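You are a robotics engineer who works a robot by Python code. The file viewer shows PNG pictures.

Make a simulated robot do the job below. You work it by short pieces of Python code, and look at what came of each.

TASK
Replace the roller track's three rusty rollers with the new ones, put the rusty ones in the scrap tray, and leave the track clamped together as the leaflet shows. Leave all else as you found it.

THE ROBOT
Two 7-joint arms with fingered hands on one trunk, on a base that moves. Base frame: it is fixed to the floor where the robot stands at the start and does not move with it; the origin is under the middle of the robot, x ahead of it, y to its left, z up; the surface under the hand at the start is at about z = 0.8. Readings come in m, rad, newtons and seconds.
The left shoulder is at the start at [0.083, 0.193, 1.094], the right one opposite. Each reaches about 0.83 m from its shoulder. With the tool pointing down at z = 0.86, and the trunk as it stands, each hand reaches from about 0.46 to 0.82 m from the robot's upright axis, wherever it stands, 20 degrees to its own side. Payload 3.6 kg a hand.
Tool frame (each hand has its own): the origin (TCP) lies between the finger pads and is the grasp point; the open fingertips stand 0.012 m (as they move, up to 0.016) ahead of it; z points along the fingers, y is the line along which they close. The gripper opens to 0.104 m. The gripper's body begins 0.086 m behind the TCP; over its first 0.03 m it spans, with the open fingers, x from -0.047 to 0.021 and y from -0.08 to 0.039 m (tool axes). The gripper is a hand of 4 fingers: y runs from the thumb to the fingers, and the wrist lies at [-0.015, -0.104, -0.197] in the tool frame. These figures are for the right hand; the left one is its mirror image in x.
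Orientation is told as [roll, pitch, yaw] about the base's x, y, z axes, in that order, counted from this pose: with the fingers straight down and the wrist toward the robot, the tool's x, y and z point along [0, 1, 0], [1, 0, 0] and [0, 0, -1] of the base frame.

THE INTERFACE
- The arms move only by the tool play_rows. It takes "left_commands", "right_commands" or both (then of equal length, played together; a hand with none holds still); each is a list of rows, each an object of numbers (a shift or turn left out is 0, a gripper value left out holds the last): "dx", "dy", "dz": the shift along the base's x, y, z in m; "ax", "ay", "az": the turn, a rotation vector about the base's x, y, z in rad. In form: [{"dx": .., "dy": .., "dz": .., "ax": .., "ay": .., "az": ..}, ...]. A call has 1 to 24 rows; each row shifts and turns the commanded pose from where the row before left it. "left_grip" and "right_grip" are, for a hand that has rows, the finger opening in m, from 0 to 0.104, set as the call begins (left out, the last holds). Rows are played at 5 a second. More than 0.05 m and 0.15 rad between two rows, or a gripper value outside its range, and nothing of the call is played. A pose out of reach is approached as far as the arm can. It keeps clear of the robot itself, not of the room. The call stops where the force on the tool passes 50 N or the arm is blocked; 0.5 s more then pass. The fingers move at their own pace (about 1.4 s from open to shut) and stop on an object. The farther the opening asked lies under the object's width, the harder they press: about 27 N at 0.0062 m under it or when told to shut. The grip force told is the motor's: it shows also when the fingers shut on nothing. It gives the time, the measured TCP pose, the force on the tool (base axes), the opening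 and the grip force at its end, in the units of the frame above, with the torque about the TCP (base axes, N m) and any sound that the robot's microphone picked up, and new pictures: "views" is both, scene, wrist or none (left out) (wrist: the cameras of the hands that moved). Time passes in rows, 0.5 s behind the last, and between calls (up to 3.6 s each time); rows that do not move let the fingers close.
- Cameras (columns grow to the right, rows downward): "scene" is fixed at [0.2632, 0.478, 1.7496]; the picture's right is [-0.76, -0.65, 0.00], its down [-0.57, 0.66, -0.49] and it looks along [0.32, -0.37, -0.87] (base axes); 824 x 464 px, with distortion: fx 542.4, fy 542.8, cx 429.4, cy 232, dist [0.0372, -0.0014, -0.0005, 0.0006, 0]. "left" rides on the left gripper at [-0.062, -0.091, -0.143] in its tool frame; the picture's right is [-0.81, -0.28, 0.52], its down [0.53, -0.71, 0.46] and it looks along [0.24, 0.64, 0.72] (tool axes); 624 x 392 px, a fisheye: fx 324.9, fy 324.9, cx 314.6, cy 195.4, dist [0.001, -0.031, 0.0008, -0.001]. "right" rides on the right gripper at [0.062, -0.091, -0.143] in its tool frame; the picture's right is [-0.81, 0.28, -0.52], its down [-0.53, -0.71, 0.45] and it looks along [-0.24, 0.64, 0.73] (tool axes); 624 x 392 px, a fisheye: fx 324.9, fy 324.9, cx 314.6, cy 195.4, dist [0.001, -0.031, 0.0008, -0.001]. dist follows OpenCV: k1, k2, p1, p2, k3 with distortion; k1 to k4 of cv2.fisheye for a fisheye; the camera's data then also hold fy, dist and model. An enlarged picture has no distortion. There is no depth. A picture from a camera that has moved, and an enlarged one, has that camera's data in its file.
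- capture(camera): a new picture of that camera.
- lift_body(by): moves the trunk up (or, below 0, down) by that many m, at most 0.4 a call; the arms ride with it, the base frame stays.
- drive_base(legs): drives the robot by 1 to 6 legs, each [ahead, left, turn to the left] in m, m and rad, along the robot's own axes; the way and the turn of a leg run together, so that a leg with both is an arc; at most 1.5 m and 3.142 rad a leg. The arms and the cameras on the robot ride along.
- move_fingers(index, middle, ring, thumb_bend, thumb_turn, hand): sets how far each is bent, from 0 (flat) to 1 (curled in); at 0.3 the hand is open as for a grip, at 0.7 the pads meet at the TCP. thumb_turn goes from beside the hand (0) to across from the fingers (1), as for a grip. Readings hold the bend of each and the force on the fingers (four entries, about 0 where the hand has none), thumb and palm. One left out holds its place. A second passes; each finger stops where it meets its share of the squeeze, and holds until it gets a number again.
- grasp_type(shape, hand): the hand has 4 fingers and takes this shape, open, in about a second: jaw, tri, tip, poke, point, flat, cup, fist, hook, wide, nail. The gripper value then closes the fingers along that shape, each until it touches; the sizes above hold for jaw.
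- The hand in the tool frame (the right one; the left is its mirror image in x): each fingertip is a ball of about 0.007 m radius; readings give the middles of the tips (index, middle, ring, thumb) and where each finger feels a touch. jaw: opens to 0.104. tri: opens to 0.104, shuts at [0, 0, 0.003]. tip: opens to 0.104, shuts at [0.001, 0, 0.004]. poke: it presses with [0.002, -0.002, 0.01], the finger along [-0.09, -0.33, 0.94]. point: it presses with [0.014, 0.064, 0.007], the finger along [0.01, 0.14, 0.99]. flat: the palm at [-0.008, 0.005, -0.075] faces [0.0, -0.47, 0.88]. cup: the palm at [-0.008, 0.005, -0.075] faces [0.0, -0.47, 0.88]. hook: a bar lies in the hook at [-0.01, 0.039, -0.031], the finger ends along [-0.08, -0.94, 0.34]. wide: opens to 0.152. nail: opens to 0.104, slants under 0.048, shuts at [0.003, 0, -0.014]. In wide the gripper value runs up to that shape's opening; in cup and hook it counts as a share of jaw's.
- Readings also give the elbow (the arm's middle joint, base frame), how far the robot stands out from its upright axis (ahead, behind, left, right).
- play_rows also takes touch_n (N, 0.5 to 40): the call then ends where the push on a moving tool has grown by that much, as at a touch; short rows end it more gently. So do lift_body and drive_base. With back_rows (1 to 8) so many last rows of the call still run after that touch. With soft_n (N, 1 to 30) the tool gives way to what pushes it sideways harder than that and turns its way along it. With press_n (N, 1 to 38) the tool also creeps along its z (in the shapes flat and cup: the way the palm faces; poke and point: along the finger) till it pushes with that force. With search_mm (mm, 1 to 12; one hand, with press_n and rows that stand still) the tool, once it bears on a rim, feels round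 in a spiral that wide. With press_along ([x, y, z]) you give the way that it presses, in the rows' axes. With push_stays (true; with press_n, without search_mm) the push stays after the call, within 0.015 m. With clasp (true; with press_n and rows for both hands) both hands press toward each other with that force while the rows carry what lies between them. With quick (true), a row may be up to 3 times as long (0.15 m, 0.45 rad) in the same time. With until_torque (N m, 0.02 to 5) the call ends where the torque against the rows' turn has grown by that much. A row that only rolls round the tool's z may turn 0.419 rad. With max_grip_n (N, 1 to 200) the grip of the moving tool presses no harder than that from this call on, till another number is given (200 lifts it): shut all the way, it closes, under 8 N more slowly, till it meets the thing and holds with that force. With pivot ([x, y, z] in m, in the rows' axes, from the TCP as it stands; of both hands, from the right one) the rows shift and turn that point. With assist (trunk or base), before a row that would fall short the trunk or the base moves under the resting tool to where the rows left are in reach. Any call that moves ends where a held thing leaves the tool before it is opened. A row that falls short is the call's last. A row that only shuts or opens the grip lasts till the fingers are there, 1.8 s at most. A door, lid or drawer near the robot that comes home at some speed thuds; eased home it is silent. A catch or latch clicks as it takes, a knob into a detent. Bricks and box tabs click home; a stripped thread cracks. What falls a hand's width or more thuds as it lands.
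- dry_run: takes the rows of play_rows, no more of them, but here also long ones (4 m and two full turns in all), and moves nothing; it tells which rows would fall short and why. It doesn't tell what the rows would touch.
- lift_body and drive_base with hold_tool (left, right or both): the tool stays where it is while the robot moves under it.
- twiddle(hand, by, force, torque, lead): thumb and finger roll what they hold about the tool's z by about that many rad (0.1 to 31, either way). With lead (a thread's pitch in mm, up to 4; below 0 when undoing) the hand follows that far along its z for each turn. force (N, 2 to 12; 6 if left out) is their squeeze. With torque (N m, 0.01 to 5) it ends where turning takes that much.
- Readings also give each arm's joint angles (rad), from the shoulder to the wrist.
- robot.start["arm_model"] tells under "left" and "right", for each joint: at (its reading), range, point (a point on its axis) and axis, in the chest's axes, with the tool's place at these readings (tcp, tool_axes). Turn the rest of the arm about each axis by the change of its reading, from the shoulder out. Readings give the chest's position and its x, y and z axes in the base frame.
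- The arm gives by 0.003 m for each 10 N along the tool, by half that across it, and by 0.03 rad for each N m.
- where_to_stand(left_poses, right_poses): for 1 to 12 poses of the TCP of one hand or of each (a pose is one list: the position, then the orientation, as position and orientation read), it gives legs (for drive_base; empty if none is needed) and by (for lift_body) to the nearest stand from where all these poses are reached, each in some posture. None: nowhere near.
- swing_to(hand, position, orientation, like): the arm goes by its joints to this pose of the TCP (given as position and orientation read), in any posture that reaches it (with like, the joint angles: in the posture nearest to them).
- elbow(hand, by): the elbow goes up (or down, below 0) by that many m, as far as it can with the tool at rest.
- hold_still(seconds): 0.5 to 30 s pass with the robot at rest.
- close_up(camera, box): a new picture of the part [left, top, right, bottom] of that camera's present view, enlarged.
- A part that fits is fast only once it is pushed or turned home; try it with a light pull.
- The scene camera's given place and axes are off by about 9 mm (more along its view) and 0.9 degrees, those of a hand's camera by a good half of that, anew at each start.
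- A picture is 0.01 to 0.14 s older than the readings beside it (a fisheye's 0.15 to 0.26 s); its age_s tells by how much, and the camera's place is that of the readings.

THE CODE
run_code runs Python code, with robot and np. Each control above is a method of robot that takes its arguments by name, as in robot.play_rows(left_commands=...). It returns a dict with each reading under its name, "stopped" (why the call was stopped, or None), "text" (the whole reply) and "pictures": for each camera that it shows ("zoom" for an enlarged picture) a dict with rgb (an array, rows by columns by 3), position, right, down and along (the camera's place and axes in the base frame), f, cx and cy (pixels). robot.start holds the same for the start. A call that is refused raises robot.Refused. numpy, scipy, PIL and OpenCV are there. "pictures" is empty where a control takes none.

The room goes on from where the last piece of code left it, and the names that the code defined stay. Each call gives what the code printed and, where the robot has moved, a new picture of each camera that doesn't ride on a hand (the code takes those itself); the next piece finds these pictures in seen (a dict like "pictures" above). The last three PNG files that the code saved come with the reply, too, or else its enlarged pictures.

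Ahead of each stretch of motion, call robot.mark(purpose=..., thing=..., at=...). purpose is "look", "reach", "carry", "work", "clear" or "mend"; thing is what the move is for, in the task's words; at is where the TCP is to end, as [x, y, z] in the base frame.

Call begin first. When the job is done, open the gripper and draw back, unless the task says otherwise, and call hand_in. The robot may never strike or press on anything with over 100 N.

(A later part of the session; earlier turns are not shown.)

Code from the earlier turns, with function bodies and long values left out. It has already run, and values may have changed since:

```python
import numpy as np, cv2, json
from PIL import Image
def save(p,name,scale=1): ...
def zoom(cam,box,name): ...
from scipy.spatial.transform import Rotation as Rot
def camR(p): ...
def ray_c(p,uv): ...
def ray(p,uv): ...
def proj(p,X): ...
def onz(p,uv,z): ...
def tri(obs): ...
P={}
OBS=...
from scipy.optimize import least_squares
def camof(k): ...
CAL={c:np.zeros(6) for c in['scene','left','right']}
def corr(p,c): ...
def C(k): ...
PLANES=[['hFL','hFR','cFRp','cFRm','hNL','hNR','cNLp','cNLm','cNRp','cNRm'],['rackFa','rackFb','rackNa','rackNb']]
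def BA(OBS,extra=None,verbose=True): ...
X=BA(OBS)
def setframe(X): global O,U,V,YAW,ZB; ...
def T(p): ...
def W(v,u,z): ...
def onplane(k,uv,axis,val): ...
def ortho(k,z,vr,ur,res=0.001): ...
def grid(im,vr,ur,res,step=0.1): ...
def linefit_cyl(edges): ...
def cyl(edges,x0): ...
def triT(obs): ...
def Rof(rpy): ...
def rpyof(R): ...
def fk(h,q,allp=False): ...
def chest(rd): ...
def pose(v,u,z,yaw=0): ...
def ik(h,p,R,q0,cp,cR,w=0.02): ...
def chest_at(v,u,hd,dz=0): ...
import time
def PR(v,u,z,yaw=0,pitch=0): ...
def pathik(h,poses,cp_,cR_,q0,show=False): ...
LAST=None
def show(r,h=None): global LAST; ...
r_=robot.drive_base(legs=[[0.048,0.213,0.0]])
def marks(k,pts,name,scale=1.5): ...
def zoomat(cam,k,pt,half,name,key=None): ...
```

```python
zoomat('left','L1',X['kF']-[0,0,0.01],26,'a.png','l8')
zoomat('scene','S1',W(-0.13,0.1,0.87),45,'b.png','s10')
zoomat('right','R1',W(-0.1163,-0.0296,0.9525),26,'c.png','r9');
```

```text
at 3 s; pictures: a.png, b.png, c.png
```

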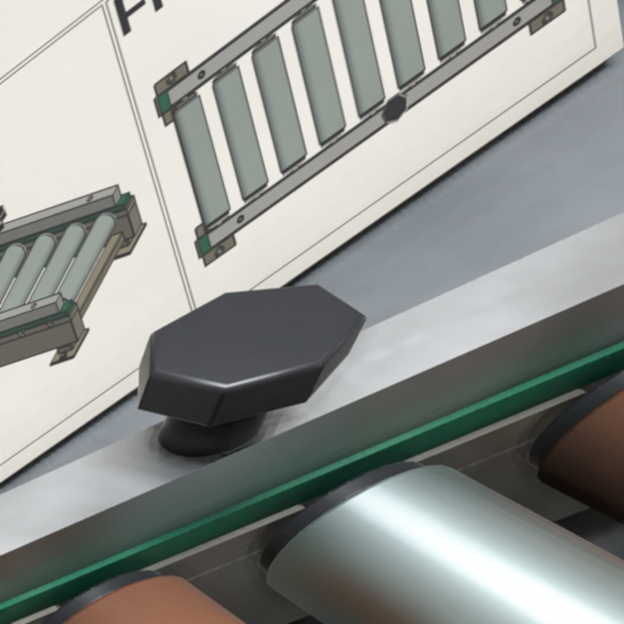

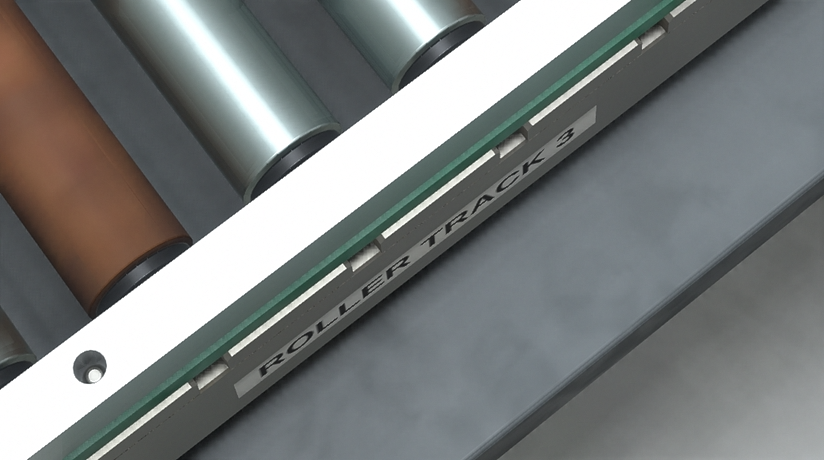

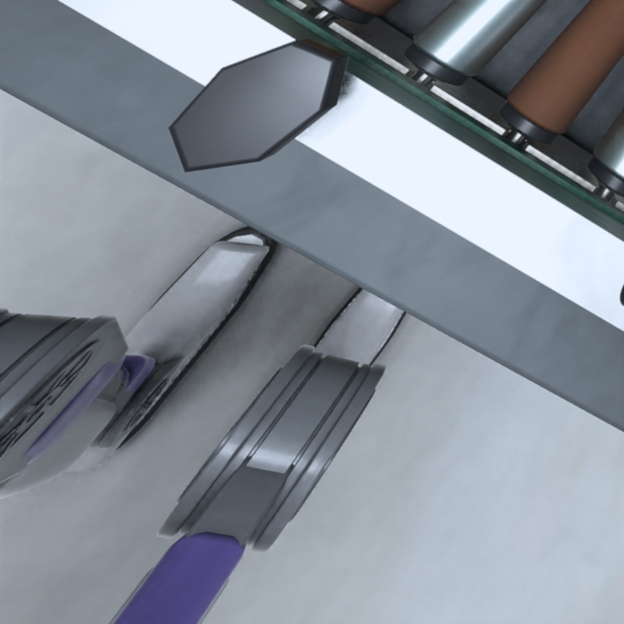

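```python
def cen(pts): return tuple(np.mean(pts,axis=0))
OBS['hFL']+=[('l6',(411,285)),('r8',(380,345))]
OBS['hFR']+=[('r7',(325,295))]
OBS['hNL']+=[('l7',(376.5,257))]
OBS['cFLp']=[('s1',(204,152)),('l6',(115,364)),('r8',(272,210))]
OBS['cFLm']=[('s1',(246,215)),('l6',(150,455)),('r8',(173,228))]
OBS['gFLm']=[('s1',(226,290)),('l6',(117,566)),('r8',(149,265))]
OBS['gFLp']=[('s1',(177,218)),('l6',(78,461))]
OBS['cNLm']+=[('l7',(128,366))]; OBS['cNLp']+=[('l7',(84,244))]
OBS['kF']+=[('r6',cen([(366,191),(468,261),(474,360),(375,427),(247,402),(179,301),(238,205)]))]
OBS['kN']=[('s9',cen([(392,128),(459,135),(497,190),(476,248),(411,265),(350,233),(344,173)])),('l5',cen([(254,150),(380,207),(432,322),(361,400),(224,378),(136,285),(150,184)]))]
OBS['bbFLm']=[('s1',(273,249)),('l6',(189,522))]
OBS['gbFLm']=[('s1',(236,304)),('l6',(132,589))]
PLANES[0]+=['cFLp','cFLm']; PLANES.append(['kF','kN'])
def posekey(k): return tuple(np.round(P[k]['position'],4))
def BA(OBS,extra=None,verbose=True,sp=0.0007,sr=0.0012):
    names=list(OBS); X0=[tri([(C(a),uv) for a,uv in OBS[n]])[0] for n in names]
    cams=['scene','left','right']
    keys=sorted({posekey(a) for n in names for a,_ in OBS[n] if camof(a)!='scene'})
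    rows=[(i,cams.index(camof(a)),keys.index(posekey(a)) if camof(a)!='scene' else len(keys),np.array(P[a]['position']),camR(P[a]),ray_c(P[a],uv)) for i,n in enumerate(names) for a,uv in OBS[n]]
    I,Cc,K,Oo,Rr,D=[np.array(x) for x in zip(*rows)]; nk=len(keys)
    def res(v):
        cal=v[:18].reshape(3,6); pn=np.vstack([v[18:18+6*nk].reshape(nk,6),np.zeros(6)]); Xs=v[18+6*nk:].reshape(-1,3)
        c=cal[Cc]+pn[K]
        o=Oo+np.einsum('nij,nj->ni',Rr,c[:,:3]); d=np.einsum('nij,nj->ni',Rr,Rot.from_rotvec(c[:,3:]).apply(D))
        out=list((np.cross(Xs[I]-o,d)/0.0003).ravel())
        for j in range(3):
            s=1 if j==0 else 0.6
            out+=list(cal[j,:3]/(np.array([.005,.005,.008])*s))+list(cal[j,3:]/(0.009*s))
        out+=list((pn[:-1]/np.array([sp]*3+[sr]*3)).ravel())
        X=dict(zip(names,Xs))
        for pl in PLANES:
            zs=np.array([X[n][2] for n in pl if n in X]); 
            if len(zs): out+=list((zs-zs.mean())/0.0003)
        if extra: out+=list(extra(X))
        return np.array(out)
    v0=np.r_[np.concatenate([CAL[c] for c in cams]),np.zeros(6*nk),np.ravel(X0)]
    s=least_squares(res,v0,loss='soft_l1',f_scale=2,x_scale=0.001)
    for i,c in enumerate(cams): CAL[c]=s.x[6*i:6*i+6]
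    for i,k in enumerate(keys): PN[k]=s.x[18+6*i:24+6*i]
    X=dict(zip(names,s.x[18+6*nk:].reshape(-1,3)))
    sd=np.sqrt(np.diag(np.linalg.inv(s.jac.T@s.jac)))[18+6*nk:].reshape(-1,3)
    setframe(X)
    if verbose:
        print('cost',s.cost,CAL); print(PN); print('O',O,'yaw',YAW,'ZB',ZB,'sd',sd[0])
        for i,n in enumerate(names): print(n,T(X[n]),tri([(C(a),uv) for a,uv in OBS[n]])[1])
    return X
PN={}
def C(k): return corr(P[k],CAL[camof(k)]+PN.get(posekey(k),0))
X=BA(OBS)
```

```text
cost 16.882985020309203 {'scene': array([-0.0016,  0.0048, -0.0075,  0.0005, -0.0032, -0.0004]), 'left': array([ 0.0019, -0.0003, -0.0058,  0.0014, -0.0002, -0.0074]), 'right': array([-0.    , -0.0016,  0.0055,  0.0028, -0.0031,  0.0045])}
{(np.float64(0.4335), np.float64(0.2219), np.float64(1.241)): array([-0.0002,  0.001 , -0.0002, -0.0006, -0.    ,  0.0004]), (np.float64(0.4601), np.float64(-0.1177), np.float64(1.2613)): array([ 0.0005, -0.0001,  0.0001, -0.0001,  0.0004,  0.0007]), (np.float64(0.4805), np.float64(0.4365), np.float64(1.241)): array([ 0.0004, -0.001 ,  0.0001,  0.0007, -0.    , -0.0008]), (np.float64(0.5093), np.float64(0.0939), np.float64(1.2615)): array([-0.0005, -0.    ,  0.    ,  0.0002, -0.0006, -0.0005])}
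O [0.5691 0.1867 0.    ] yaw -0.1880569421814507 ZB 0.9180012506858896 sd [0.0032 0.0025 0.0035]
hFL [0.1174 0.2089 0.9179] [0.0, 0.0001, 0.0, 0.0]
hFR [ 0.1173 -0.2085  0.9181] [0.0001, 0.0001, 0.0001, 0.0001]
cFRp [ 0.128 -0.258  0.918] [0.0001, 0.0003, 0.0003]
cFRm [ 0.1063 -0.2579  0.9178] [0.0003, 0.0001, 0.0003]
gFRm [ 0.1046 -0.2731  0.8933] [0.0002, 0.0002, 0.0001]
hNL [-0.1174  0.2088  0.918 ] [0.0001, 0.0001, 0.0]
hNR [-0.1173 -0.2091  0.918 ] [0.0, 0.0]
cNLp [-0.1064  0.2584  0.918 ] [0.0, 0.0, 0.0001]
cNLm [-0.1282  0.2584  0.9179] [0.0002, 0.0001, 0.0002]
cNRp [-0.1064 -0.2587  0.9179] [0.0001, 0.0001]
cNRm [-0.128  -0.2584  0.9179] [0.0001, 0.0001]
kF [ 0.1168 -0.0299  0.9494] [0.0002, 0.0001, 0.0002, 0.0]
rackFa [ 0.0983 -0.3633  0.8262] [0.0001, 0.0001]
rackFb [ 0.089  -0.3633  0.8261] [0.0002, 0.0002]
rackNa [-0.1284 -0.3639  0.8263] [0.0002, 0.0002]
rackNb [-0.1373 -0.3635  0.8262] [0.0001, 0.0001]
cFLp [0.1283 0.2583 0.9179] [0.0001, 0.0001, 0.0001]
cFLm [0.1065 0.2582 0.9179] [0.0002, 0.0001, 0.0001]
gFLm [0.1042 0.273  0.8942] [0.0002, 0.0001, 0.0001]
gFLp [0.1306 0.2735 0.893 ] [0.0, 0.0]
kN [-0.1175 -0.0298  0.9494] [0.0003, 0.0003]
bbFLm [0.1062 0.2582 0.8952] [0.0001, 0.0001]
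gbFLm [0.105  0.2733 0.8838] [0.0001, 0.0001]
at 3 s; pictures: none, as the robot has not moved
```

```python
CMD={}
def sync(r,h):
    CMD[h]=(np.array(r[h+'_position'],float),Rof(r[h+'_orientation']))
def build(h,wps,vmax=0.04,wmax=0.13,rad=0.03,acc=0.014,vend=0.006,start=None):
    p0,Ra=start or CMD[h]
    ps=[p0]+[np.array(w[0],float) for w in wps]; Rs=[Ra]+[w[1] for w in wps]
    rv=[np.zeros(3)]
    for a,b in zip(Rs[:-1],Rs[1:]): rv.append(rv[-1]+Rot.from_matrix(b@a.T).as_rotvec())
    k=vmax/wmax
    N=[np.r_[p,k*r] for p,r in zip(ps,rv)]
    pts=[N[0]]
    for i in range(1,len(N)-1):
        a,b,c=N[i-1],N[i],N[i+1]; la=np.linalg.norm(b-a); lc=np.linalg.norm(c-b)
        if la<1e-9 or lc<1e-9: pts.append(b); continue
        r_=min(rad,la*(0.9 if i==1 else .5),lc*(0.9 if i==len(N)-2 else .5)); A=b+(a-b)*r_/la; Cc=b+(c-b)*r_/lc
        for t in np.linspace(0,1,12): pts.append((1-t)**2*A+2*t*(1-t)*b+t*t*Cc)
    pts.append(N[-1]); pts=np.array(pts); dd=np.diff(pts,axis=0)
    ds=np.maximum(np.linalg.norm(dd[:,:3],axis=1),np.linalg.norm(dd[:,3:],axis=1)); s=np.r_[0,np.cumsum(ds)]; L=s[-1]
    n=1
    while True:
        st=np.minimum(vmax,np.minimum(acc*(np.arange(n)+1),vend+acc*np.arange(n)[::-1]))
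        if st.sum()>=L: break
        n+=1
    ss=np.r_[0,np.cumsum(st*L/st.sum())]
    Q=np.array([np.interp(ss,s,pts[:,j]) for j in range(6)]).T
    Rq=[Rot.from_rotvec(q[3:]/k).as_matrix()@Ra for q in Q]
    err=Rot.from_matrix(Rs[-1]@Rq[-1].T).as_rotvec()
    Rq=[Rot.from_rotvec(err*ss[i]/max(L,1e-9)).as_matrix()@Rq[i] for i in range(len(Rq))]
    rows=[]
    for i in range(1,len(Q)):
        d=Q[i,:3]-Q[i-1,:3]; a=Rot.from_matrix(Rq[i]@Rq[i-1].T).as_rotvec()
        rows.append(dict(zip(['dx','dy','dz','ax','ay','az'],[round(float(x),6) for x in np.r_[d,a]])))
    return rows
def applyrows(h,rows):
    p,R=CMD[h]; p=p.copy()
    for r in rows:
        p+=[r.get('dx',0),r.get('dy',0),r.get('dz',0)]; R=Rot.from_rotvec([r.get('ax',0),r.get('ay',0),r.get('az',0)]).as_matrix()@R
    CMD[h]=(p,R)
def play(h,rows,grip=None,quiet=False,**kw):
    for i in range(0,len(rows),24):
        a={h+'_commands':rows[i:i+24]}
        if grip is not None and i==0: a[h+'_grip']=grip
        r=robot.play_rows(**a,**kw)
        if r['stopped'] or 'press_n' in kw or 'soft_n' in kw: sync(r,h); break
        applyrows(h,rows[i:i+24])
    if not quiet:
        show(r,h); print('   cmd',T(CMD[h][0]),'rows',len(rows))
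    return r
def go(h,wps,grip=None,bk={},**kw): return play(h,build(h,wps,**bk),grip,**kw)
def dry(h,wps,bk={}):
    rows=build(h,wps,**bk); print(len(rows),robot.dry_run(**{h+'_commands':rows[:24]})['text'])
def mark(purpose,thing,p): robot.mark(purpose=purpose,thing=thing,at=[float(x) for x in p])
sync(r_,'left');sync(r_,'right')
wps=[PR(-0.1174,0.02,1.02,0),PR(-0.1174,-0.0298,0.985,0)]
dry('left',wps)
mark('reach','near clamp knob',W(-0.1174,-0.0298,0.943))
g=robot.grasp_type(shape='tip',hand='left'); print(g['left_fingertips'],g['left_bend'])
r_=go('left',wps,grip=0.056,views='wrist'); print(r_['left_fingertips'],r_['left_bend'])
P['L2']=r_['pictures']['left']
marks('L2',list(X.values()),'a.png')
zoomat('left','L2',W(-0.1174,-0.0298,0.965),75,'b.png','l9');
```

```text
12 every row is in reach
left fingertips at the last pose, as now bent (base frame): [[0.504, 0.164, 0.981], [0.508, 0.181, 0.98], [0.512, 0.197, 0.984], [0.39, 0.192, 0.982]]
[[-0.0007, 0.0577, 0.0031], [0.0091, -0.0032, -0.0433], [0.0251, -0.0072, -0.0512], [0.0, -0.0594, 0.0019]] [0.31, 0.9, 0.93, 0.3, 0.97]
t 6.3 stopped: None
  left vuz [-0.1181 -0.0296  0.9836] rpy(deg, track yaw) [0.17 0.11 0.12] F vuz [-0.8 -0.4  0.4] Tq [ 0.01  0.   -0.01] w 0.0545 gf 0.0 ff [0.1, 0.0, 0.0, 0.1, 0.1, 0.0] q [2.323, 0.368, -1.415, 2.288, 1.204, -1.724, 1.686]
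   left joints allow a turn about the tool's z of : [4.363, -1.745]
   cmd [-0.1174 -0.0298  0.985 ] rows 12
[[-0.0005, 0.0349, 0.0043], [0.0091, -0.0042, -0.0474], [0.025, -0.0069, -0.0552], [0.0002, -0.0364, 0.0028]] [0.48, 0.93, 0.95, 0.49, 1.0]
at 6 s; pictures: scene, a.png, b.png
```

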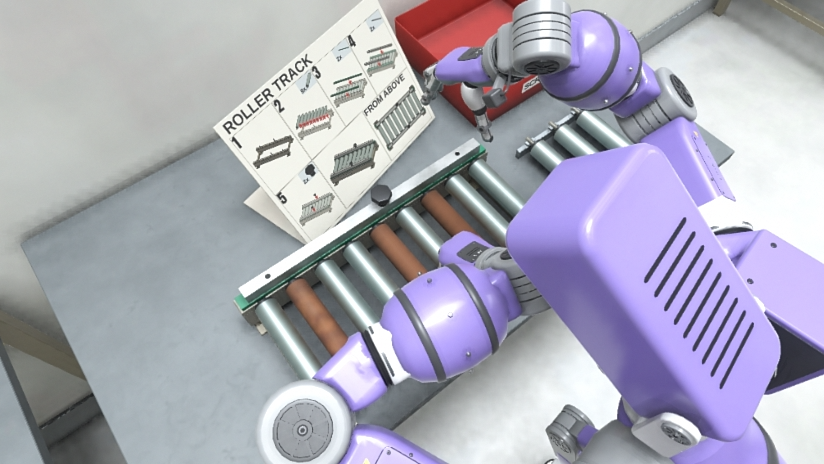

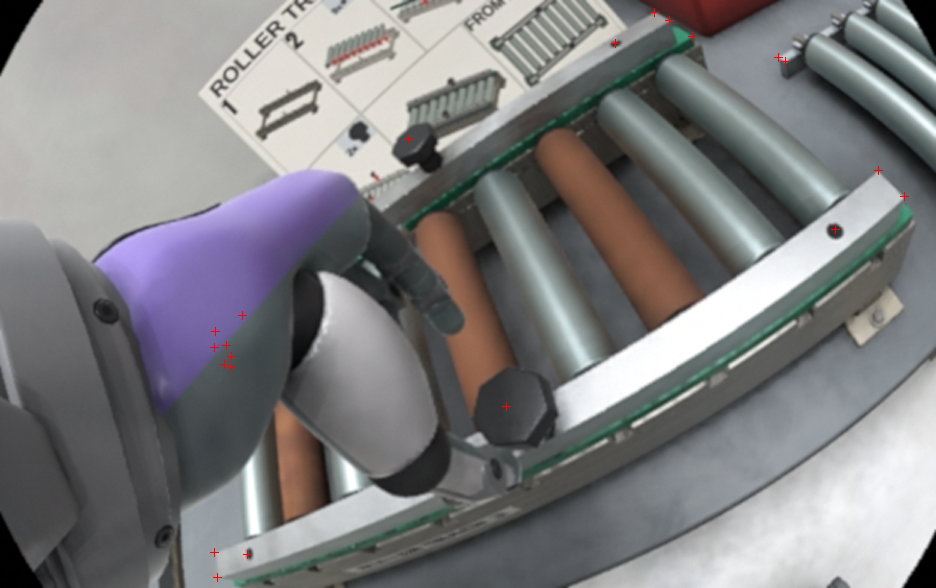

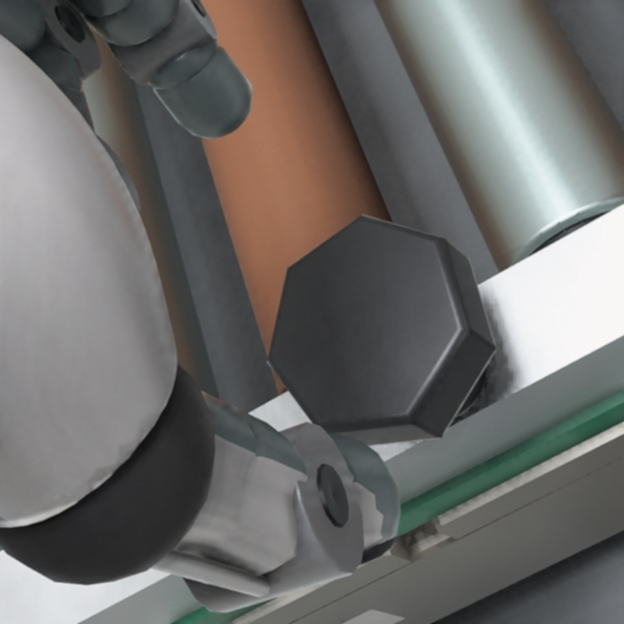

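```python
zoomat('left','L2',W(-0.1174,-0.23,0.918),32,'a.png','l10')
zoomat('left','L2',W(-0.1174,0.225,0.918),22,'b.png','l11')
zoomat('left','L2',W(0.1174,-0.235,0.91),34,'c.png','l12');
```

```text
at 6 s; pictures: a.png, b.png, c.png
```

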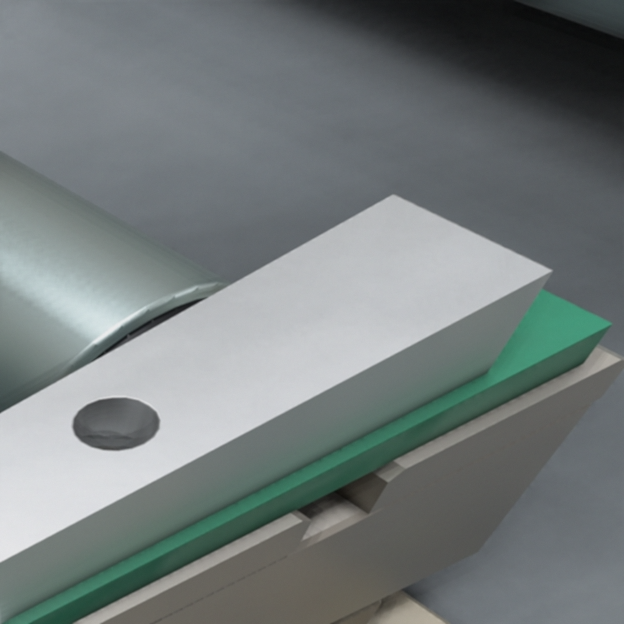

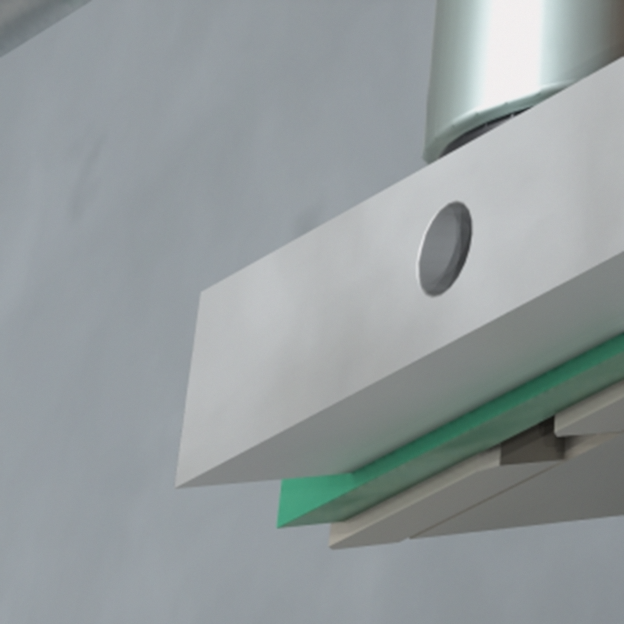

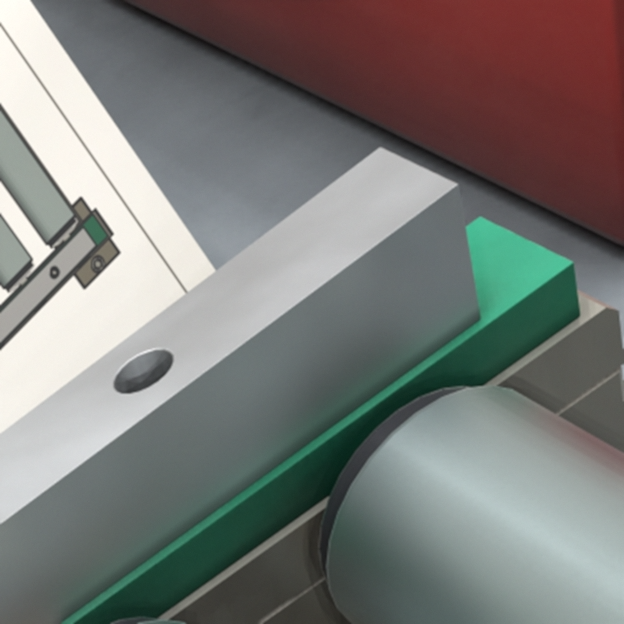

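```python
OBS['hNR']+=[('l10',(116,424))]; OBS['cNRp']+=[('l10',(394,194))]; OBS['cNRm']+=[('l10',(552,271))]
OBS['hNL']+=[('l11',(444.5,248))]; OBS['cNLp']+=[('l11',(202,292))]; OBS['cNLm']+=[('l11',(176,488))]
OBS['hFR']+=[('l12',(143.5,370.5))]; OBS['cFRp']+=[('l12',(380,147))]; OBS['cFRm']+=[('l12',(458,184))]; OBS['gFRm']+=[('l12',(574,263))]
OBS['kN']+=[('l9',cen([(362,215),(442,238),(467,331),(414,420),(320,432),(268,361),(288,268)]))]
X=BA(OBS)
def tipsW(r,h): return np.array(r[h+'_position'])+np.array(r[h+'_fingertips'])@Rof(r[h+'_orientation']).T
def tipdraw(key,r,h,name):
    q=corr(P[key],CAL[camof(key)]); im=P[key]['rgb'].copy()
    for t in tipsW(r,h):
        x,y=proj(q,t)[0]; dist=(t-q['position'])@np.array(q['along']); cv2.circle(im,(int(round(x)),int(round(y))),int(round(0.007*q['f']/dist)),(255,0,0),1); print(round(x),round(y),end=' | ')
    Image.fromarray(im).save(name)
tipdraw('l9',r_,'left','a.png')
print([onplane('l9',uv,'z',X['kN'][2]-0.0005) for uv in [(362,215),(442,238),(467,331),(414,420),(320,432),(268,361),(288,268)]])
c0=onplane('l9',(414,420),'z',X['kN'][2]-0.0005); print('head bottom',onplane('l9',(441,437),'u',c0[1]))
```

```text
cost 20.17240597286666 {'scene': array([-0.0016,  0.0059, -0.0086,  0.001 , -0.0032, -0.0004]), 'left': array([ 0.0016, -0.0005, -0.0058,  0.0002,  0.0003, -0.0068]), 'right': array([ 0.0002, -0.0012,  0.0061,  0.0022, -0.0034,  0.0043])}
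{(np.float64(0.4335), np.float64(0.2219), np.float64(1.241)): array([ 0.0002,  0.0012,  0.0001, -0.0007,  0.0002,  0.0001]), (np.float64(0.4601), np.float64(-0.1177), np.float64(1.2613)): array([ 0.0006,  0.    ,  0.0002, -0.0003,  0.0007,  0.0006]), (np.float64(0.4805), np.float64(0.4365), np.float64(1.241)): array([ 0.0003, -0.0007,  0.0004,  0.0005, -0.0001, -0.0006]), (np.float64(0.5093), np.float64(0.0939), np.float64(1.2615)): array([-0.0006, -0.0001, -0.    ,  0.0004, -0.0008, -0.0004]), (np.float64(0.3469), np.float64(0.1356), np.float64(1.1274)): array([-0.0004, -0.0003, -0.0006,  0.0002, -0.0001,  0.0002])}
O [0.5692 0.1867 0.    ] yaw -0.18785043934699167 ZB 0.9164805835251167 sd [0.0031 0.0023 0.0034]
hFL [0.1177 0.2094 0.9164] [0.0001, 0.0001, 0.0001, 0.0001]
hFR [ 0.1176 -0.2092  0.9165] [0.0001, 0.0001, 0.0001, 0.0001, 0.0002]
cFRp [ 0.1284 -0.2587  0.9165] [0.0001, 0.0003, 0.0003, 0.0001]
cFRm [ 0.1066 -0.2586  0.9163] [0.0002, 0.0001, 0.0003, 0.0002]
gFRm [ 0.1048 -0.2739  0.892 ] [0.0002, 0.0002, 0.0001, 0.0001]
hNL [-0.1177  0.2094  0.9166] [0.0001, 0.0001, 0.0001, 0.0001]
hNR [-0.1176 -0.2096  0.9164] [0.0001, 0.0, 0.0001]
cNLp [-0.1067  0.2591  0.9165] [0.0001, 0.0001, 0.0001, 0.0001]
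cNLm [-0.1286  0.2591  0.9164] [0.0002, 0.0001, 0.0002, 0.0]
cNRp [-0.1066 -0.2593  0.9164] [0.0002, 0.0001, 0.0001]
cNRm [-0.1283 -0.259   0.9164] [0.0001, 0.0001, 0.0]
kF [ 0.1173 -0.0301  0.9477] [0.0002, 0.0001, 0.0002, 0.0]
rackFa [ 0.0985 -0.3643  0.8246] [0.0001, 0.0001]
rackFb [ 0.0892 -0.3643  0.8244] [0.0002, 0.0002]
rackNa [-0.1288 -0.3648  0.8246] [0.0002, 0.0002]
rackNb [-0.1377 -0.3644  0.8245] [0.0001, 0.0001]
cFLp [0.1287 0.2589 0.9164] [0.0001, 0.0001, 0.0001]
cFLm [0.1068 0.2589 0.9164] [0.0002, 0.0001, 0.0001]
gFLm [0.1045 0.2737 0.8926] [0.0002, 0.0001, 0.0001]
gFLp [0.1309 0.2742 0.8914] [0.0, 0.0]
kN [-0.1178 -0.0301  0.9475] [0.0004, 0.0003, 0.0001]
bbFLm [0.1065 0.2588 0.8937] [0.0001, 0.0001]
gbFLm [0.1053 0.274  0.8822] [0.0001, 0.0001]
211 91 | -8 194 | -153 255 | 332 495 | [array([-0.0989, -0.0365,  0.947 ]), array([-0.1108, -0.0484,  0.947 ]), array([-0.1277, -0.046 ,  0.947 ]), array([-0.1367, -0.032 ,  0.947 ]), array([-0.1309, -0.0158,  0.947 ]), array([-0.1148, -0.0105,  0.947 ]), array([-0.1006, -0.0197,  0.947 ])]
head bottom [-0.1373 -0.032   0.937 ]
at 6 s; pictures: a.png
```

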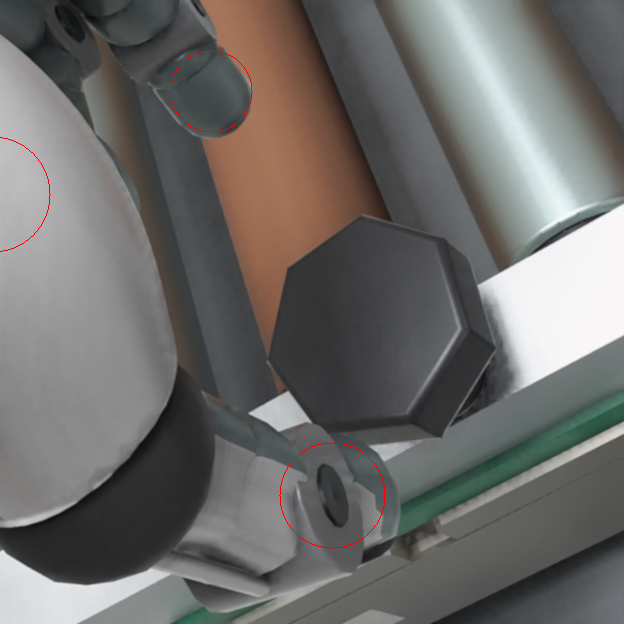

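```python
VN,VF,US=-0.1177,0.1176,-0.030
r_=go('left',[PR(VN,US,0.9455,0)],bk=dict(vmax=0.015))
mark('work','near clamp knob',W(VN,US,0.948))
r_=robot.twiddle(hand='left',by=-6.28,lead=-1.5,force=8)
show(r_,'left'); print(r_['text'][:600]); print(r_['left_fingertips'])
P['L3']=robot.capture(camera='left')['pictures']['left']
zoomat('left','L3',W(VN,US,0.94),70,'a.png','l13');
```

```text
t 7.5 stopped: None
  left vuz [-0.1184 -0.0281  0.9461] rpy(deg, track yaw) [0.17 0.11 0.11] F vuz [ 0.3 -0.  -0.3] Tq [-0.01 -0.02  0.  ] w 0.0545 gf 0.0 ff [0.0, 0.1, 0.0, 0.0, 0.1, 0.0] q [2.248, 0.372, -1.494, 2.321, 1.089, -1.703, 1.721]
   left joints allow a turn about the tool's z of : [4.363, -1.745]
   cmd [-0.1177 -0.03    0.9455] rows 4
t 40.5 stopped: None
  left vuz [-0.1162 -0.0296  0.9491] rpy(deg, track yaw) [-0.57 -0.06  0.11] F vuz [ 0.5 -0.2 -0.4] Tq [0.03 0.03 0.02] w 0.0475 gf 0.1 ff [0.0, 0.1, 0.0, 0.0, 0.0, 0.1] q [2.361, 0.38, -1.585, 2.316, 1.129, -1.595, 1.766]
   left_mean force : [-0.03, 0.2, -0.19]
   right_mean force : [-0.04, -0.09, 0.09]
   fingers rolled : -6.283
   strokes : 3
clock: 40.5
left_position: [0.4496, 0.1793, 0.9491]
left_orientation: [-0.01, -0.001, -0.186]
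left_force: [0.5, -0.3, -0.4]
left_mean force: [-0.03, 0.2, -0.19]
left_wrist_torque: [0.03, 0.02, 0.02]
left_gripper_width: 0.0475
left_grip_force: 0.1
left_shape: tip
left_bend: [0.51, 0.93, 0.95, 0.52, 1.0]
left_finger forces: [0.0, 0.1, 0.0, 0.0, 0.0, 0.1]
left_fingertips: [[0.0003, 0.0306, 0.0038], [0.0091, -0.0042, -0.0474], [0.025, -0.0069, -0.0552], [-0.0006, -0.032, 0.0034]]
left_joint angles: [2.361, 0.38, -1.585, 2.316, 1.129, -1.595, 1.766]
left_elbow: [0.4197, 0.4941, 1.1664]
right_positi
[[0.0003, 0.0306, 0.0038], [0.0091, -0.0042, -0.0474], [0.025, -0.0069, -0.0552], [-0.0006, -0.032, 0.0034]]
at 41 s; pictures: scene, a.png
```

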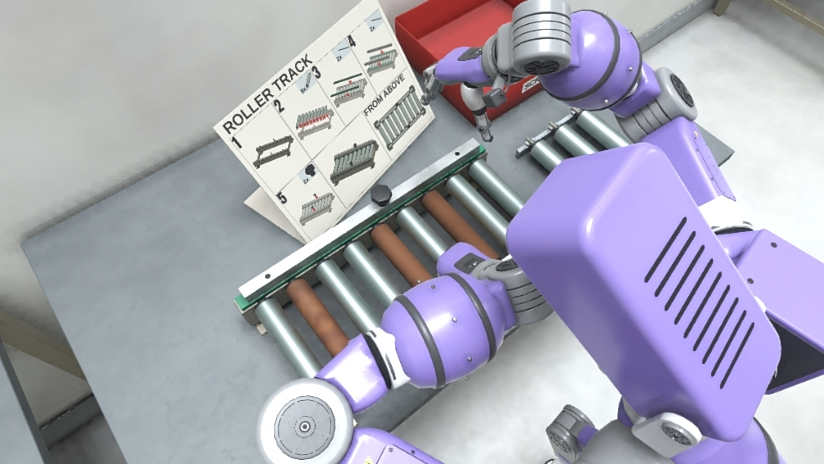

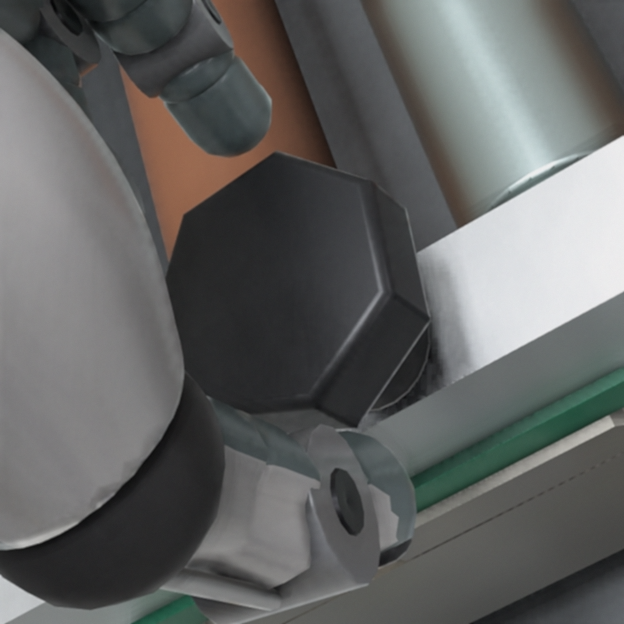

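```python
zoomat('right','R1',W(-0.1163,-0.0296,0.9525),26,'a.png','r10')
def knobfit(key,uvs,v0,u0,order=1):
    # heptagon top vertices in order; axis fixed; returns z, phase
    q=C(key)
    def pts(x): 
        a=x[1]+order*np.arange(len(uvs))*2*np.pi/7
        return np.array([W(v0+0.0197*np.cos(t),u0+0.0197*np.sin(t),x[0]) for t in a])
    best=min((least_squares(lambda x:(proj(q,pts(x))-np.array(uvs)).ravel(),[0.95,a]) for a in np.arange(0,6.3,1.0)),key=lambda s:s.cost)
    return best.x[0],np.degrees(best.x[1])%(360/7),np.abs(best.fun).max()
print(knobfit('l9',[(288,268),(362,215),(442,238),(467,331),(414,420)],VN,US,-1))
print(knobfit('l13',[(184,214),(276,152),(372,181),(389,294),(316,399)],VN,US,-1))
zoomat('left','L3',W(-0.1174,-0.23,0.918),32,'b.png','l14');
```

```text
(np.float64(0.9478087929607515), np.float64(31.672724457343207), np.float64(2.659802703094556))
(np.float64(0.9498878596141882), np.float64(28.75848717923695), np.float64(12.58802565908482))
at 41 s; pictures: a.png, b.png
```

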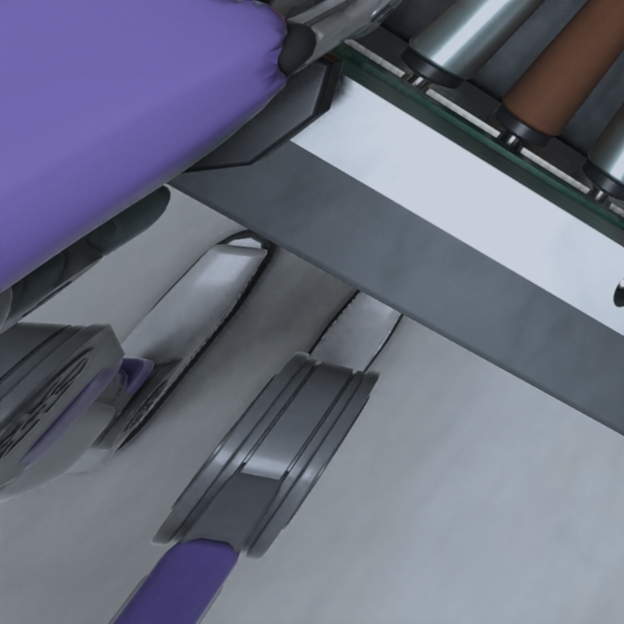

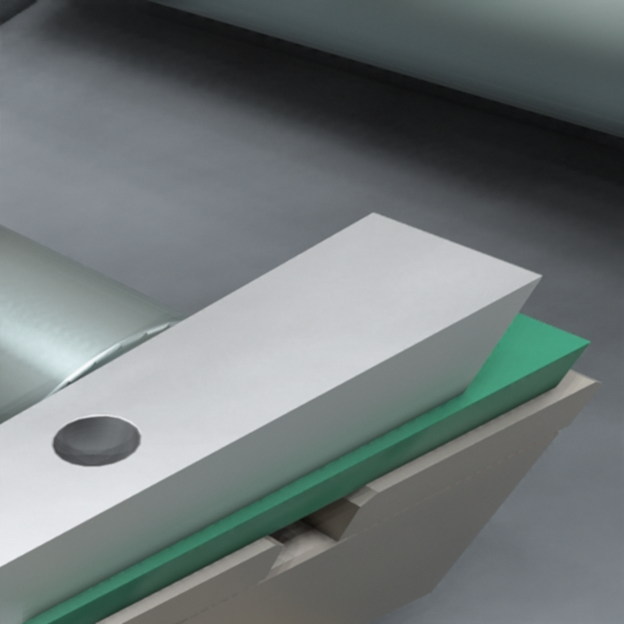

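```python
t=time.time()
r_=robot.twiddle(hand='left',by=-12.57,lead=-2.0,force=8)
show(r_,'left'); print(r_['left_fingertips']); print(time.time()-t)
P['L4']=robot.capture(camera='left')['pictures']['left']
zoomat('left','L4',W(VN,US,0.94),70,'a.png','l15');
```

```text
t 100.2 stopped: None
  left vuz [-0.1162 -0.0271  0.9537] rpy(deg, track yaw) [-0.92 -1.03  0.39] F vuz [-0.6 -0.3 -0.2] Tq [-0.    0.02  0.01] w 0.0407 gf 0.0 ff [0.0, 0.0, 0.0, 0.0, 0.0, 0.1] q [2.36, 0.389, -1.593, 2.33, 1.11, -1.592, 1.778]
   left_mean force : [0.08, -0.34, -0.13]
   right_mean force : [-0.06, -0.22, 0.13]
   fingers rolled : -12.566
   strokes : 5
[[0.0006, 0.0292, 0.0057], [0.0072, -0.0033, -0.0481], [0.0253, -0.0068, -0.0559], [0.0011, -0.0301, 0.0028]]
46.286253929138184
at 100 s; pictures: scene, a.png
```

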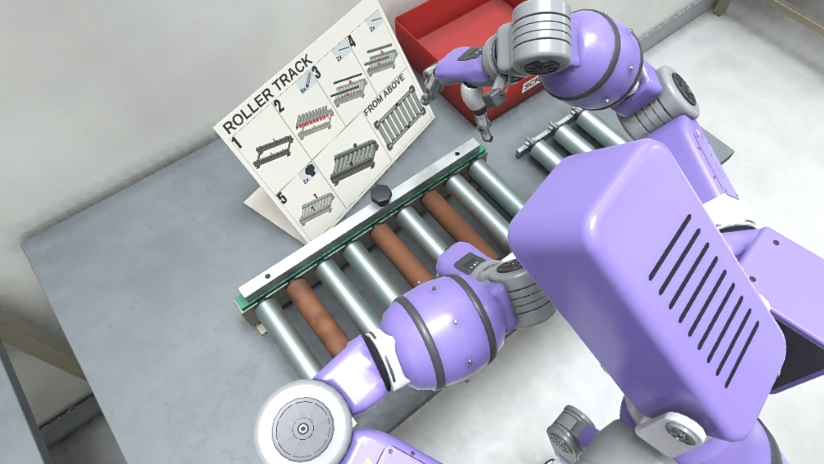

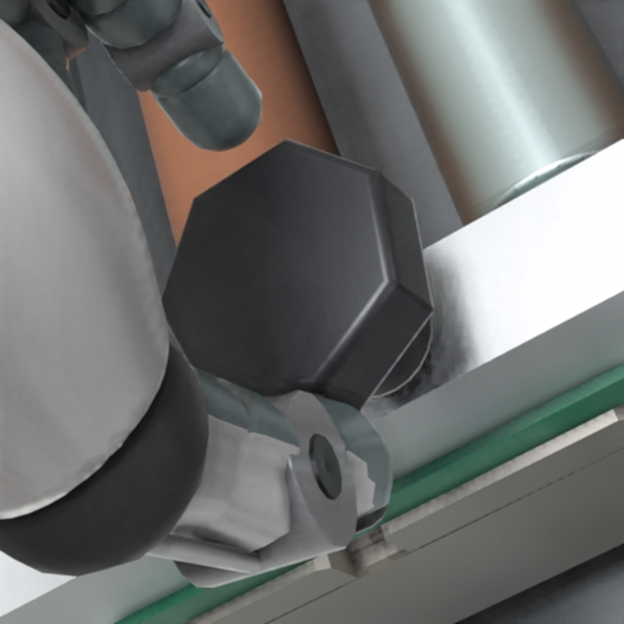

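```python
print(knobfit('l15',[(163,303),(194,200),(286,140),(377,170),(390,280)],VN,US,-1))
print([onplane('l15',uv,'z',0.9525) for uv in [(163,303),(194,200),(286,140),(377,170),(390,280)]])
print('bar edge',onplane('l15',(620,140),'z',ZB),onplane('l15',(620,297),'z',ZB),onplane('l13',(620,140),'z',ZB),onplane('l13',(620,293),'z',ZB),onplane('l9',(620,206),'z',ZB),onplane('l9',(620,349),'z',ZB))
tipdraw('l15',r_,'left','a.png')
P['R2']=robot.capture(camera='right')['pictures']['right']
zoomat('right','R2',W(VN,US,0.94),22,'b.png','r11');
```

```text
(np.float64(0.9508985942250492), np.float64(27.81050952075104), np.float64(7.606967218465684))
[array([-0.1149, -0.0129,  0.9525]), array([-0.102 , -0.0219,  0.9525]), array([-0.1011, -0.0386,  0.9525]), array([-0.1134, -0.0497,  0.9525]), array([-0.1292, -0.0459,  0.9525])]
bar edge [-0.1069 -0.0776  0.9165] [-0.1294 -0.0667  0.9165] [-0.1074 -0.0765  0.9165] [-0.1289 -0.066   0.9165] [-0.1066 -0.0744  0.9165] [-0.1303 -0.0622  0.9165]
210 118 | -28 181 | -197 262 | 308 473 |
at 100 s; pictures: a.png, b.png
```

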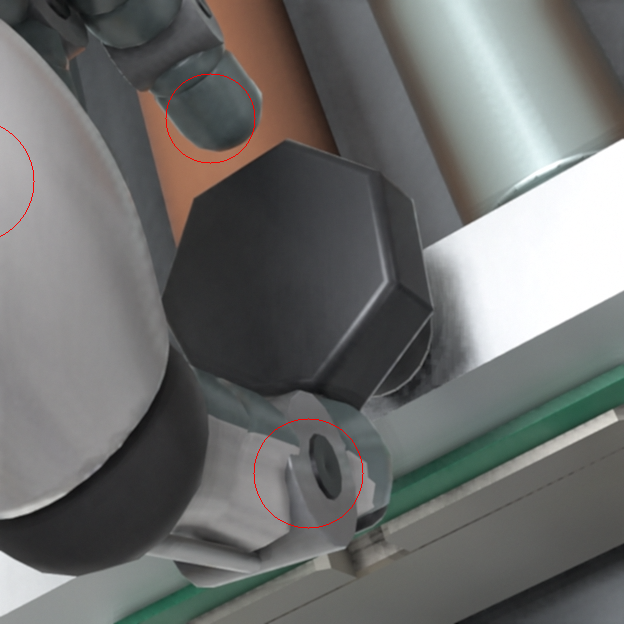

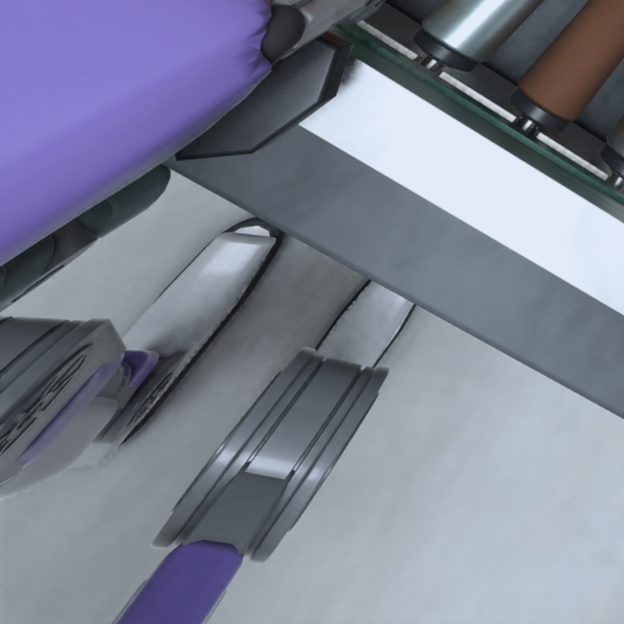

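```python
zoomat('left','L4',W(-0.1174,-0.23,0.918),32,'a.png','l16')
zoomat('left','L4',W(-0.1174,0.225,0.918),22,'b.png','l17')
zoomat('left','L4',W(0.1174,-0.03,0.935),30,'c.png','l18');
```

```text
at 100 s; pictures: a.png, b.png, c.png
```

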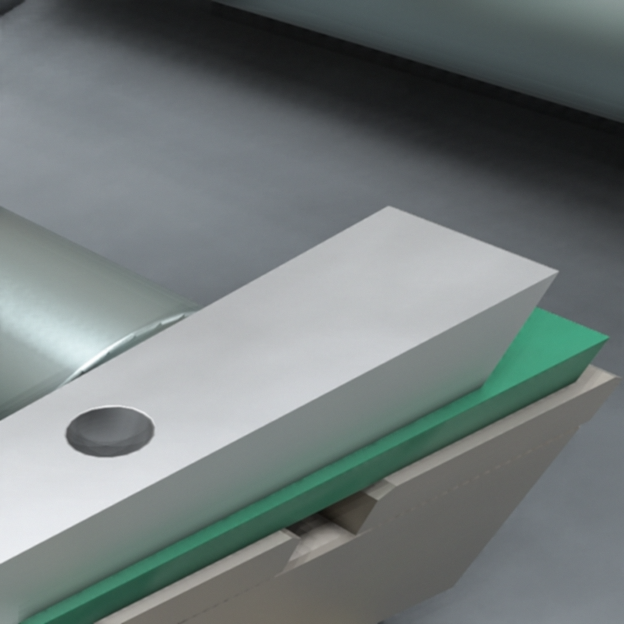

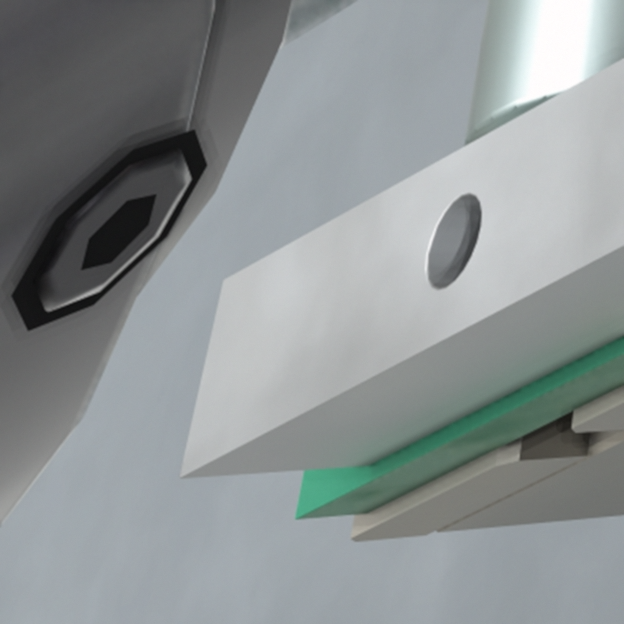

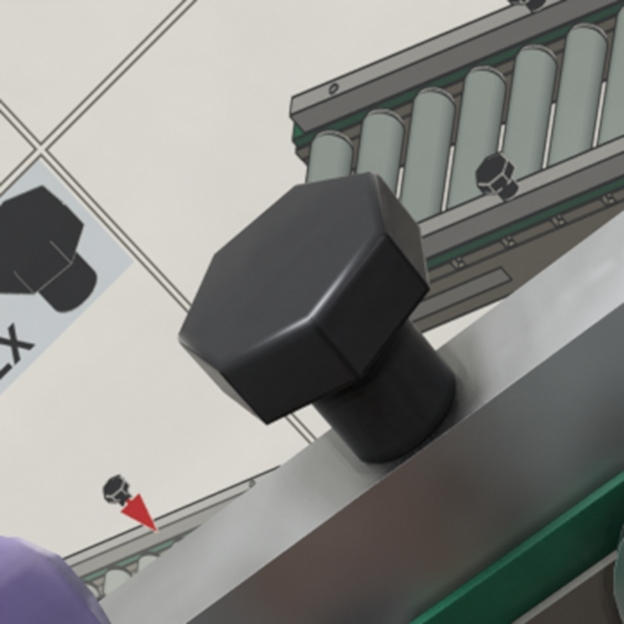

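```python
def pnp(obs,sp=0.001,sr=0.0015):
    k0=obs[0][0]; cam=camof(k0)
    def res(c):
        out=[]
        for k,uv,Xw in obs:
            o,d=ray(corr(P[k],CAL[cam]+c),uv); out+=list(np.cross(Xw-o,d)/0.0002)
        return np.r_[out,c/np.array([sp]*3+[sr]*3)]
    s=least_squares(res,np.zeros(6),x_scale=0.001); PN[posekey(k0)]=s.x; print('pnp',s.x,'max res mm',np.abs(s.fun[:-6]).max()*0.2)
pnp([('l16',(109.5,431),X['hNR']),('l16',(388,206),X['cNRp']),('l16',(558,271),X['cNRm']),('l17',(454,241),X['hNL']),('l17',(223,280),X['cNLp']),('l17',(181,478),X['cNLm']),
     ('l18',cen([(178,339),(215,255),(298,185),(373,173),(384,235),(313,322),(220,369)]),X['kF'])])
print(knobfit('l15',[(163,303),(194,200),(286,140),(377,170),(390,280)],VN,US,-1))
print(knobfit('l9',[(288,268),(362,215),(442,238),(467,331),(414,420)],VN,US,-1))
print(knobfit('l18',[(178,339),(215,255),(298,185),(373,173),(384,235),(313,322),(220,369)],VF,US,-1))
for z in(0.9475,0.951,0.954): print(z,[onplane('l15',uv,'z',z)[:2] for uv in [(163,303),(194,200),(286,140),(377,170),(390,280)]])
```

```text
pnp [-0.0004  0.0001 -0.0001  0.0002 -0.0012 -0.    ] max res mm 0.12622121013017296
(np.float64(0.9516854947760831), np.float64(28.104154640592355), np.float64(7.729852925180751))
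(np.float64(0.9478087929607515), np.float64(31.672724457343207), np.float64(2.659802703094556))
(np.float64(0.9476385117558187), np.float64(31.27303645976906), np.float64(3.269167569810861))
0.9475 [array([-0.1112, -0.0095]), array([-0.0978, -0.0188]), array([-0.0969, -0.0361]), array([-0.1097, -0.0476]), array([-0.1261, -0.0437])]
0.951 [array([-0.1135, -0.0114]), array([-0.1004, -0.0204]), array([-0.0996, -0.0373]), array([-0.1121, -0.0486]), array([-0.128 , -0.0448])]
0.954 [array([-0.1155, -0.013 ]), array([-0.1027, -0.0218]), array([-0.1018, -0.0384]), array([-0.1141, -0.0495]), array([-0.1297, -0.0458])]
at 100 s; pictures: none, as the robot has not moved
```

```python
sync(r_,'left')
r_=go('left',[PR(VN,US,0.9497,0)],bk=dict(vmax=0.01))
r_=robot.twiddle(hand='left',by=-18.85,lead=-1.25,force=8)
show(r_,'left'); print(r_['left_fingertips'])
P['L5']=robot.capture(camera='left')['pictures']['left']
zoomat('left','L5',W(VN,US,0.945),70,'a.png','l19');
```

```text
t 100.9 stopped: None
  left vuz [-0.1165 -0.0299  0.9507] rpy(deg, track yaw) [-0.11 -0.11 -0.24] F vuz [-0.4 -0.5 -0.7] Tq [0.   0.03 0.01] w 0.0407 gf 0.0 ff [0.0, 0.0, 0.1, 0.1, 0.1, 0.0] q [2.374, 0.374, -1.578, 2.313, 1.145, -1.6, 1.761]
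   left joints allow a turn about the tool's z of : [4.363, -1.745]
   cmd [-0.1177 -0.03    0.9497] rows 1
t 131.9 stopped: it has come off its thread and is still held
  left vuz [-0.1172 -0.0269  0.9583] rpy(deg, track yaw) [-0.06  0.23 80.72] F vuz [-0.  -1.  -0.5] Tq [-0.01  0.04  0.01] w 0.033 gf 8.3 ff [7.4, 0.0, 0.0, 0.0, 7.3, 0.0] q [2.567, -0.019, -1.752, 1.801, 1.831, -1.937, 2.944]
   left_touch : [[0.0, 0.0182, 0.004], None, None, [0.0003, -0.0203, 0.0048]]
   fingers rolled : -7.679
   strokes : 3
[[0.0009, 0.0232, 0.0037], [0.0088, -0.0039, -0.0587], [0.0261, -0.0043, -0.0662], [-0.0004, -0.0255, 0.0023]]
at 132 s; pictures: scene, a.png
```

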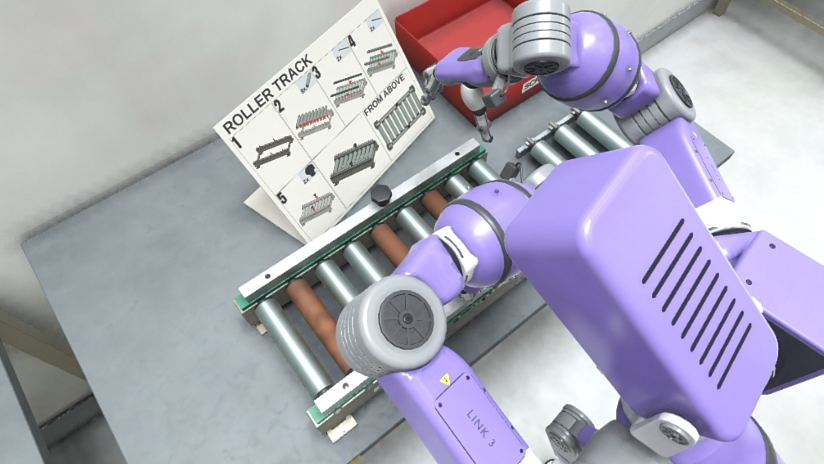

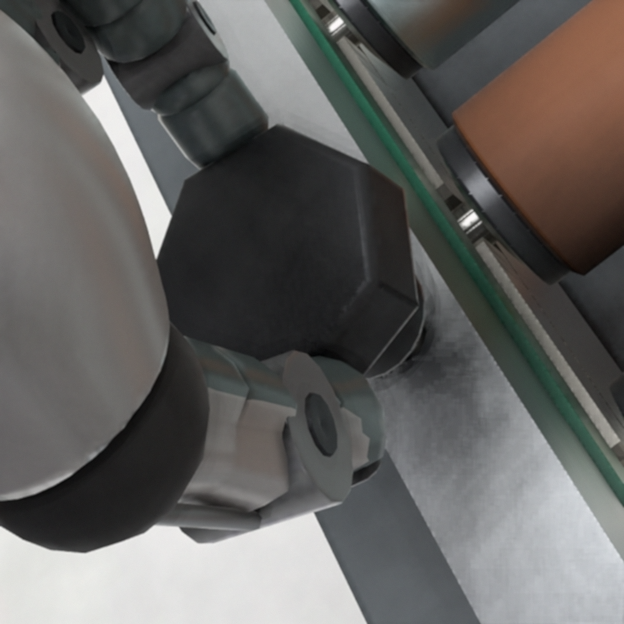

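```python
marks('L5',list(X.values()),'a.png')
zoomat('left','L5',W(-0.1174,0.235,0.918),30,'b.png','l20')
zoomat('left','L5',W(0.1174,0.235,0.915),30,'c.png','l21');
```

```text
at 132 s; pictures: a.png, b.png, c.png
```

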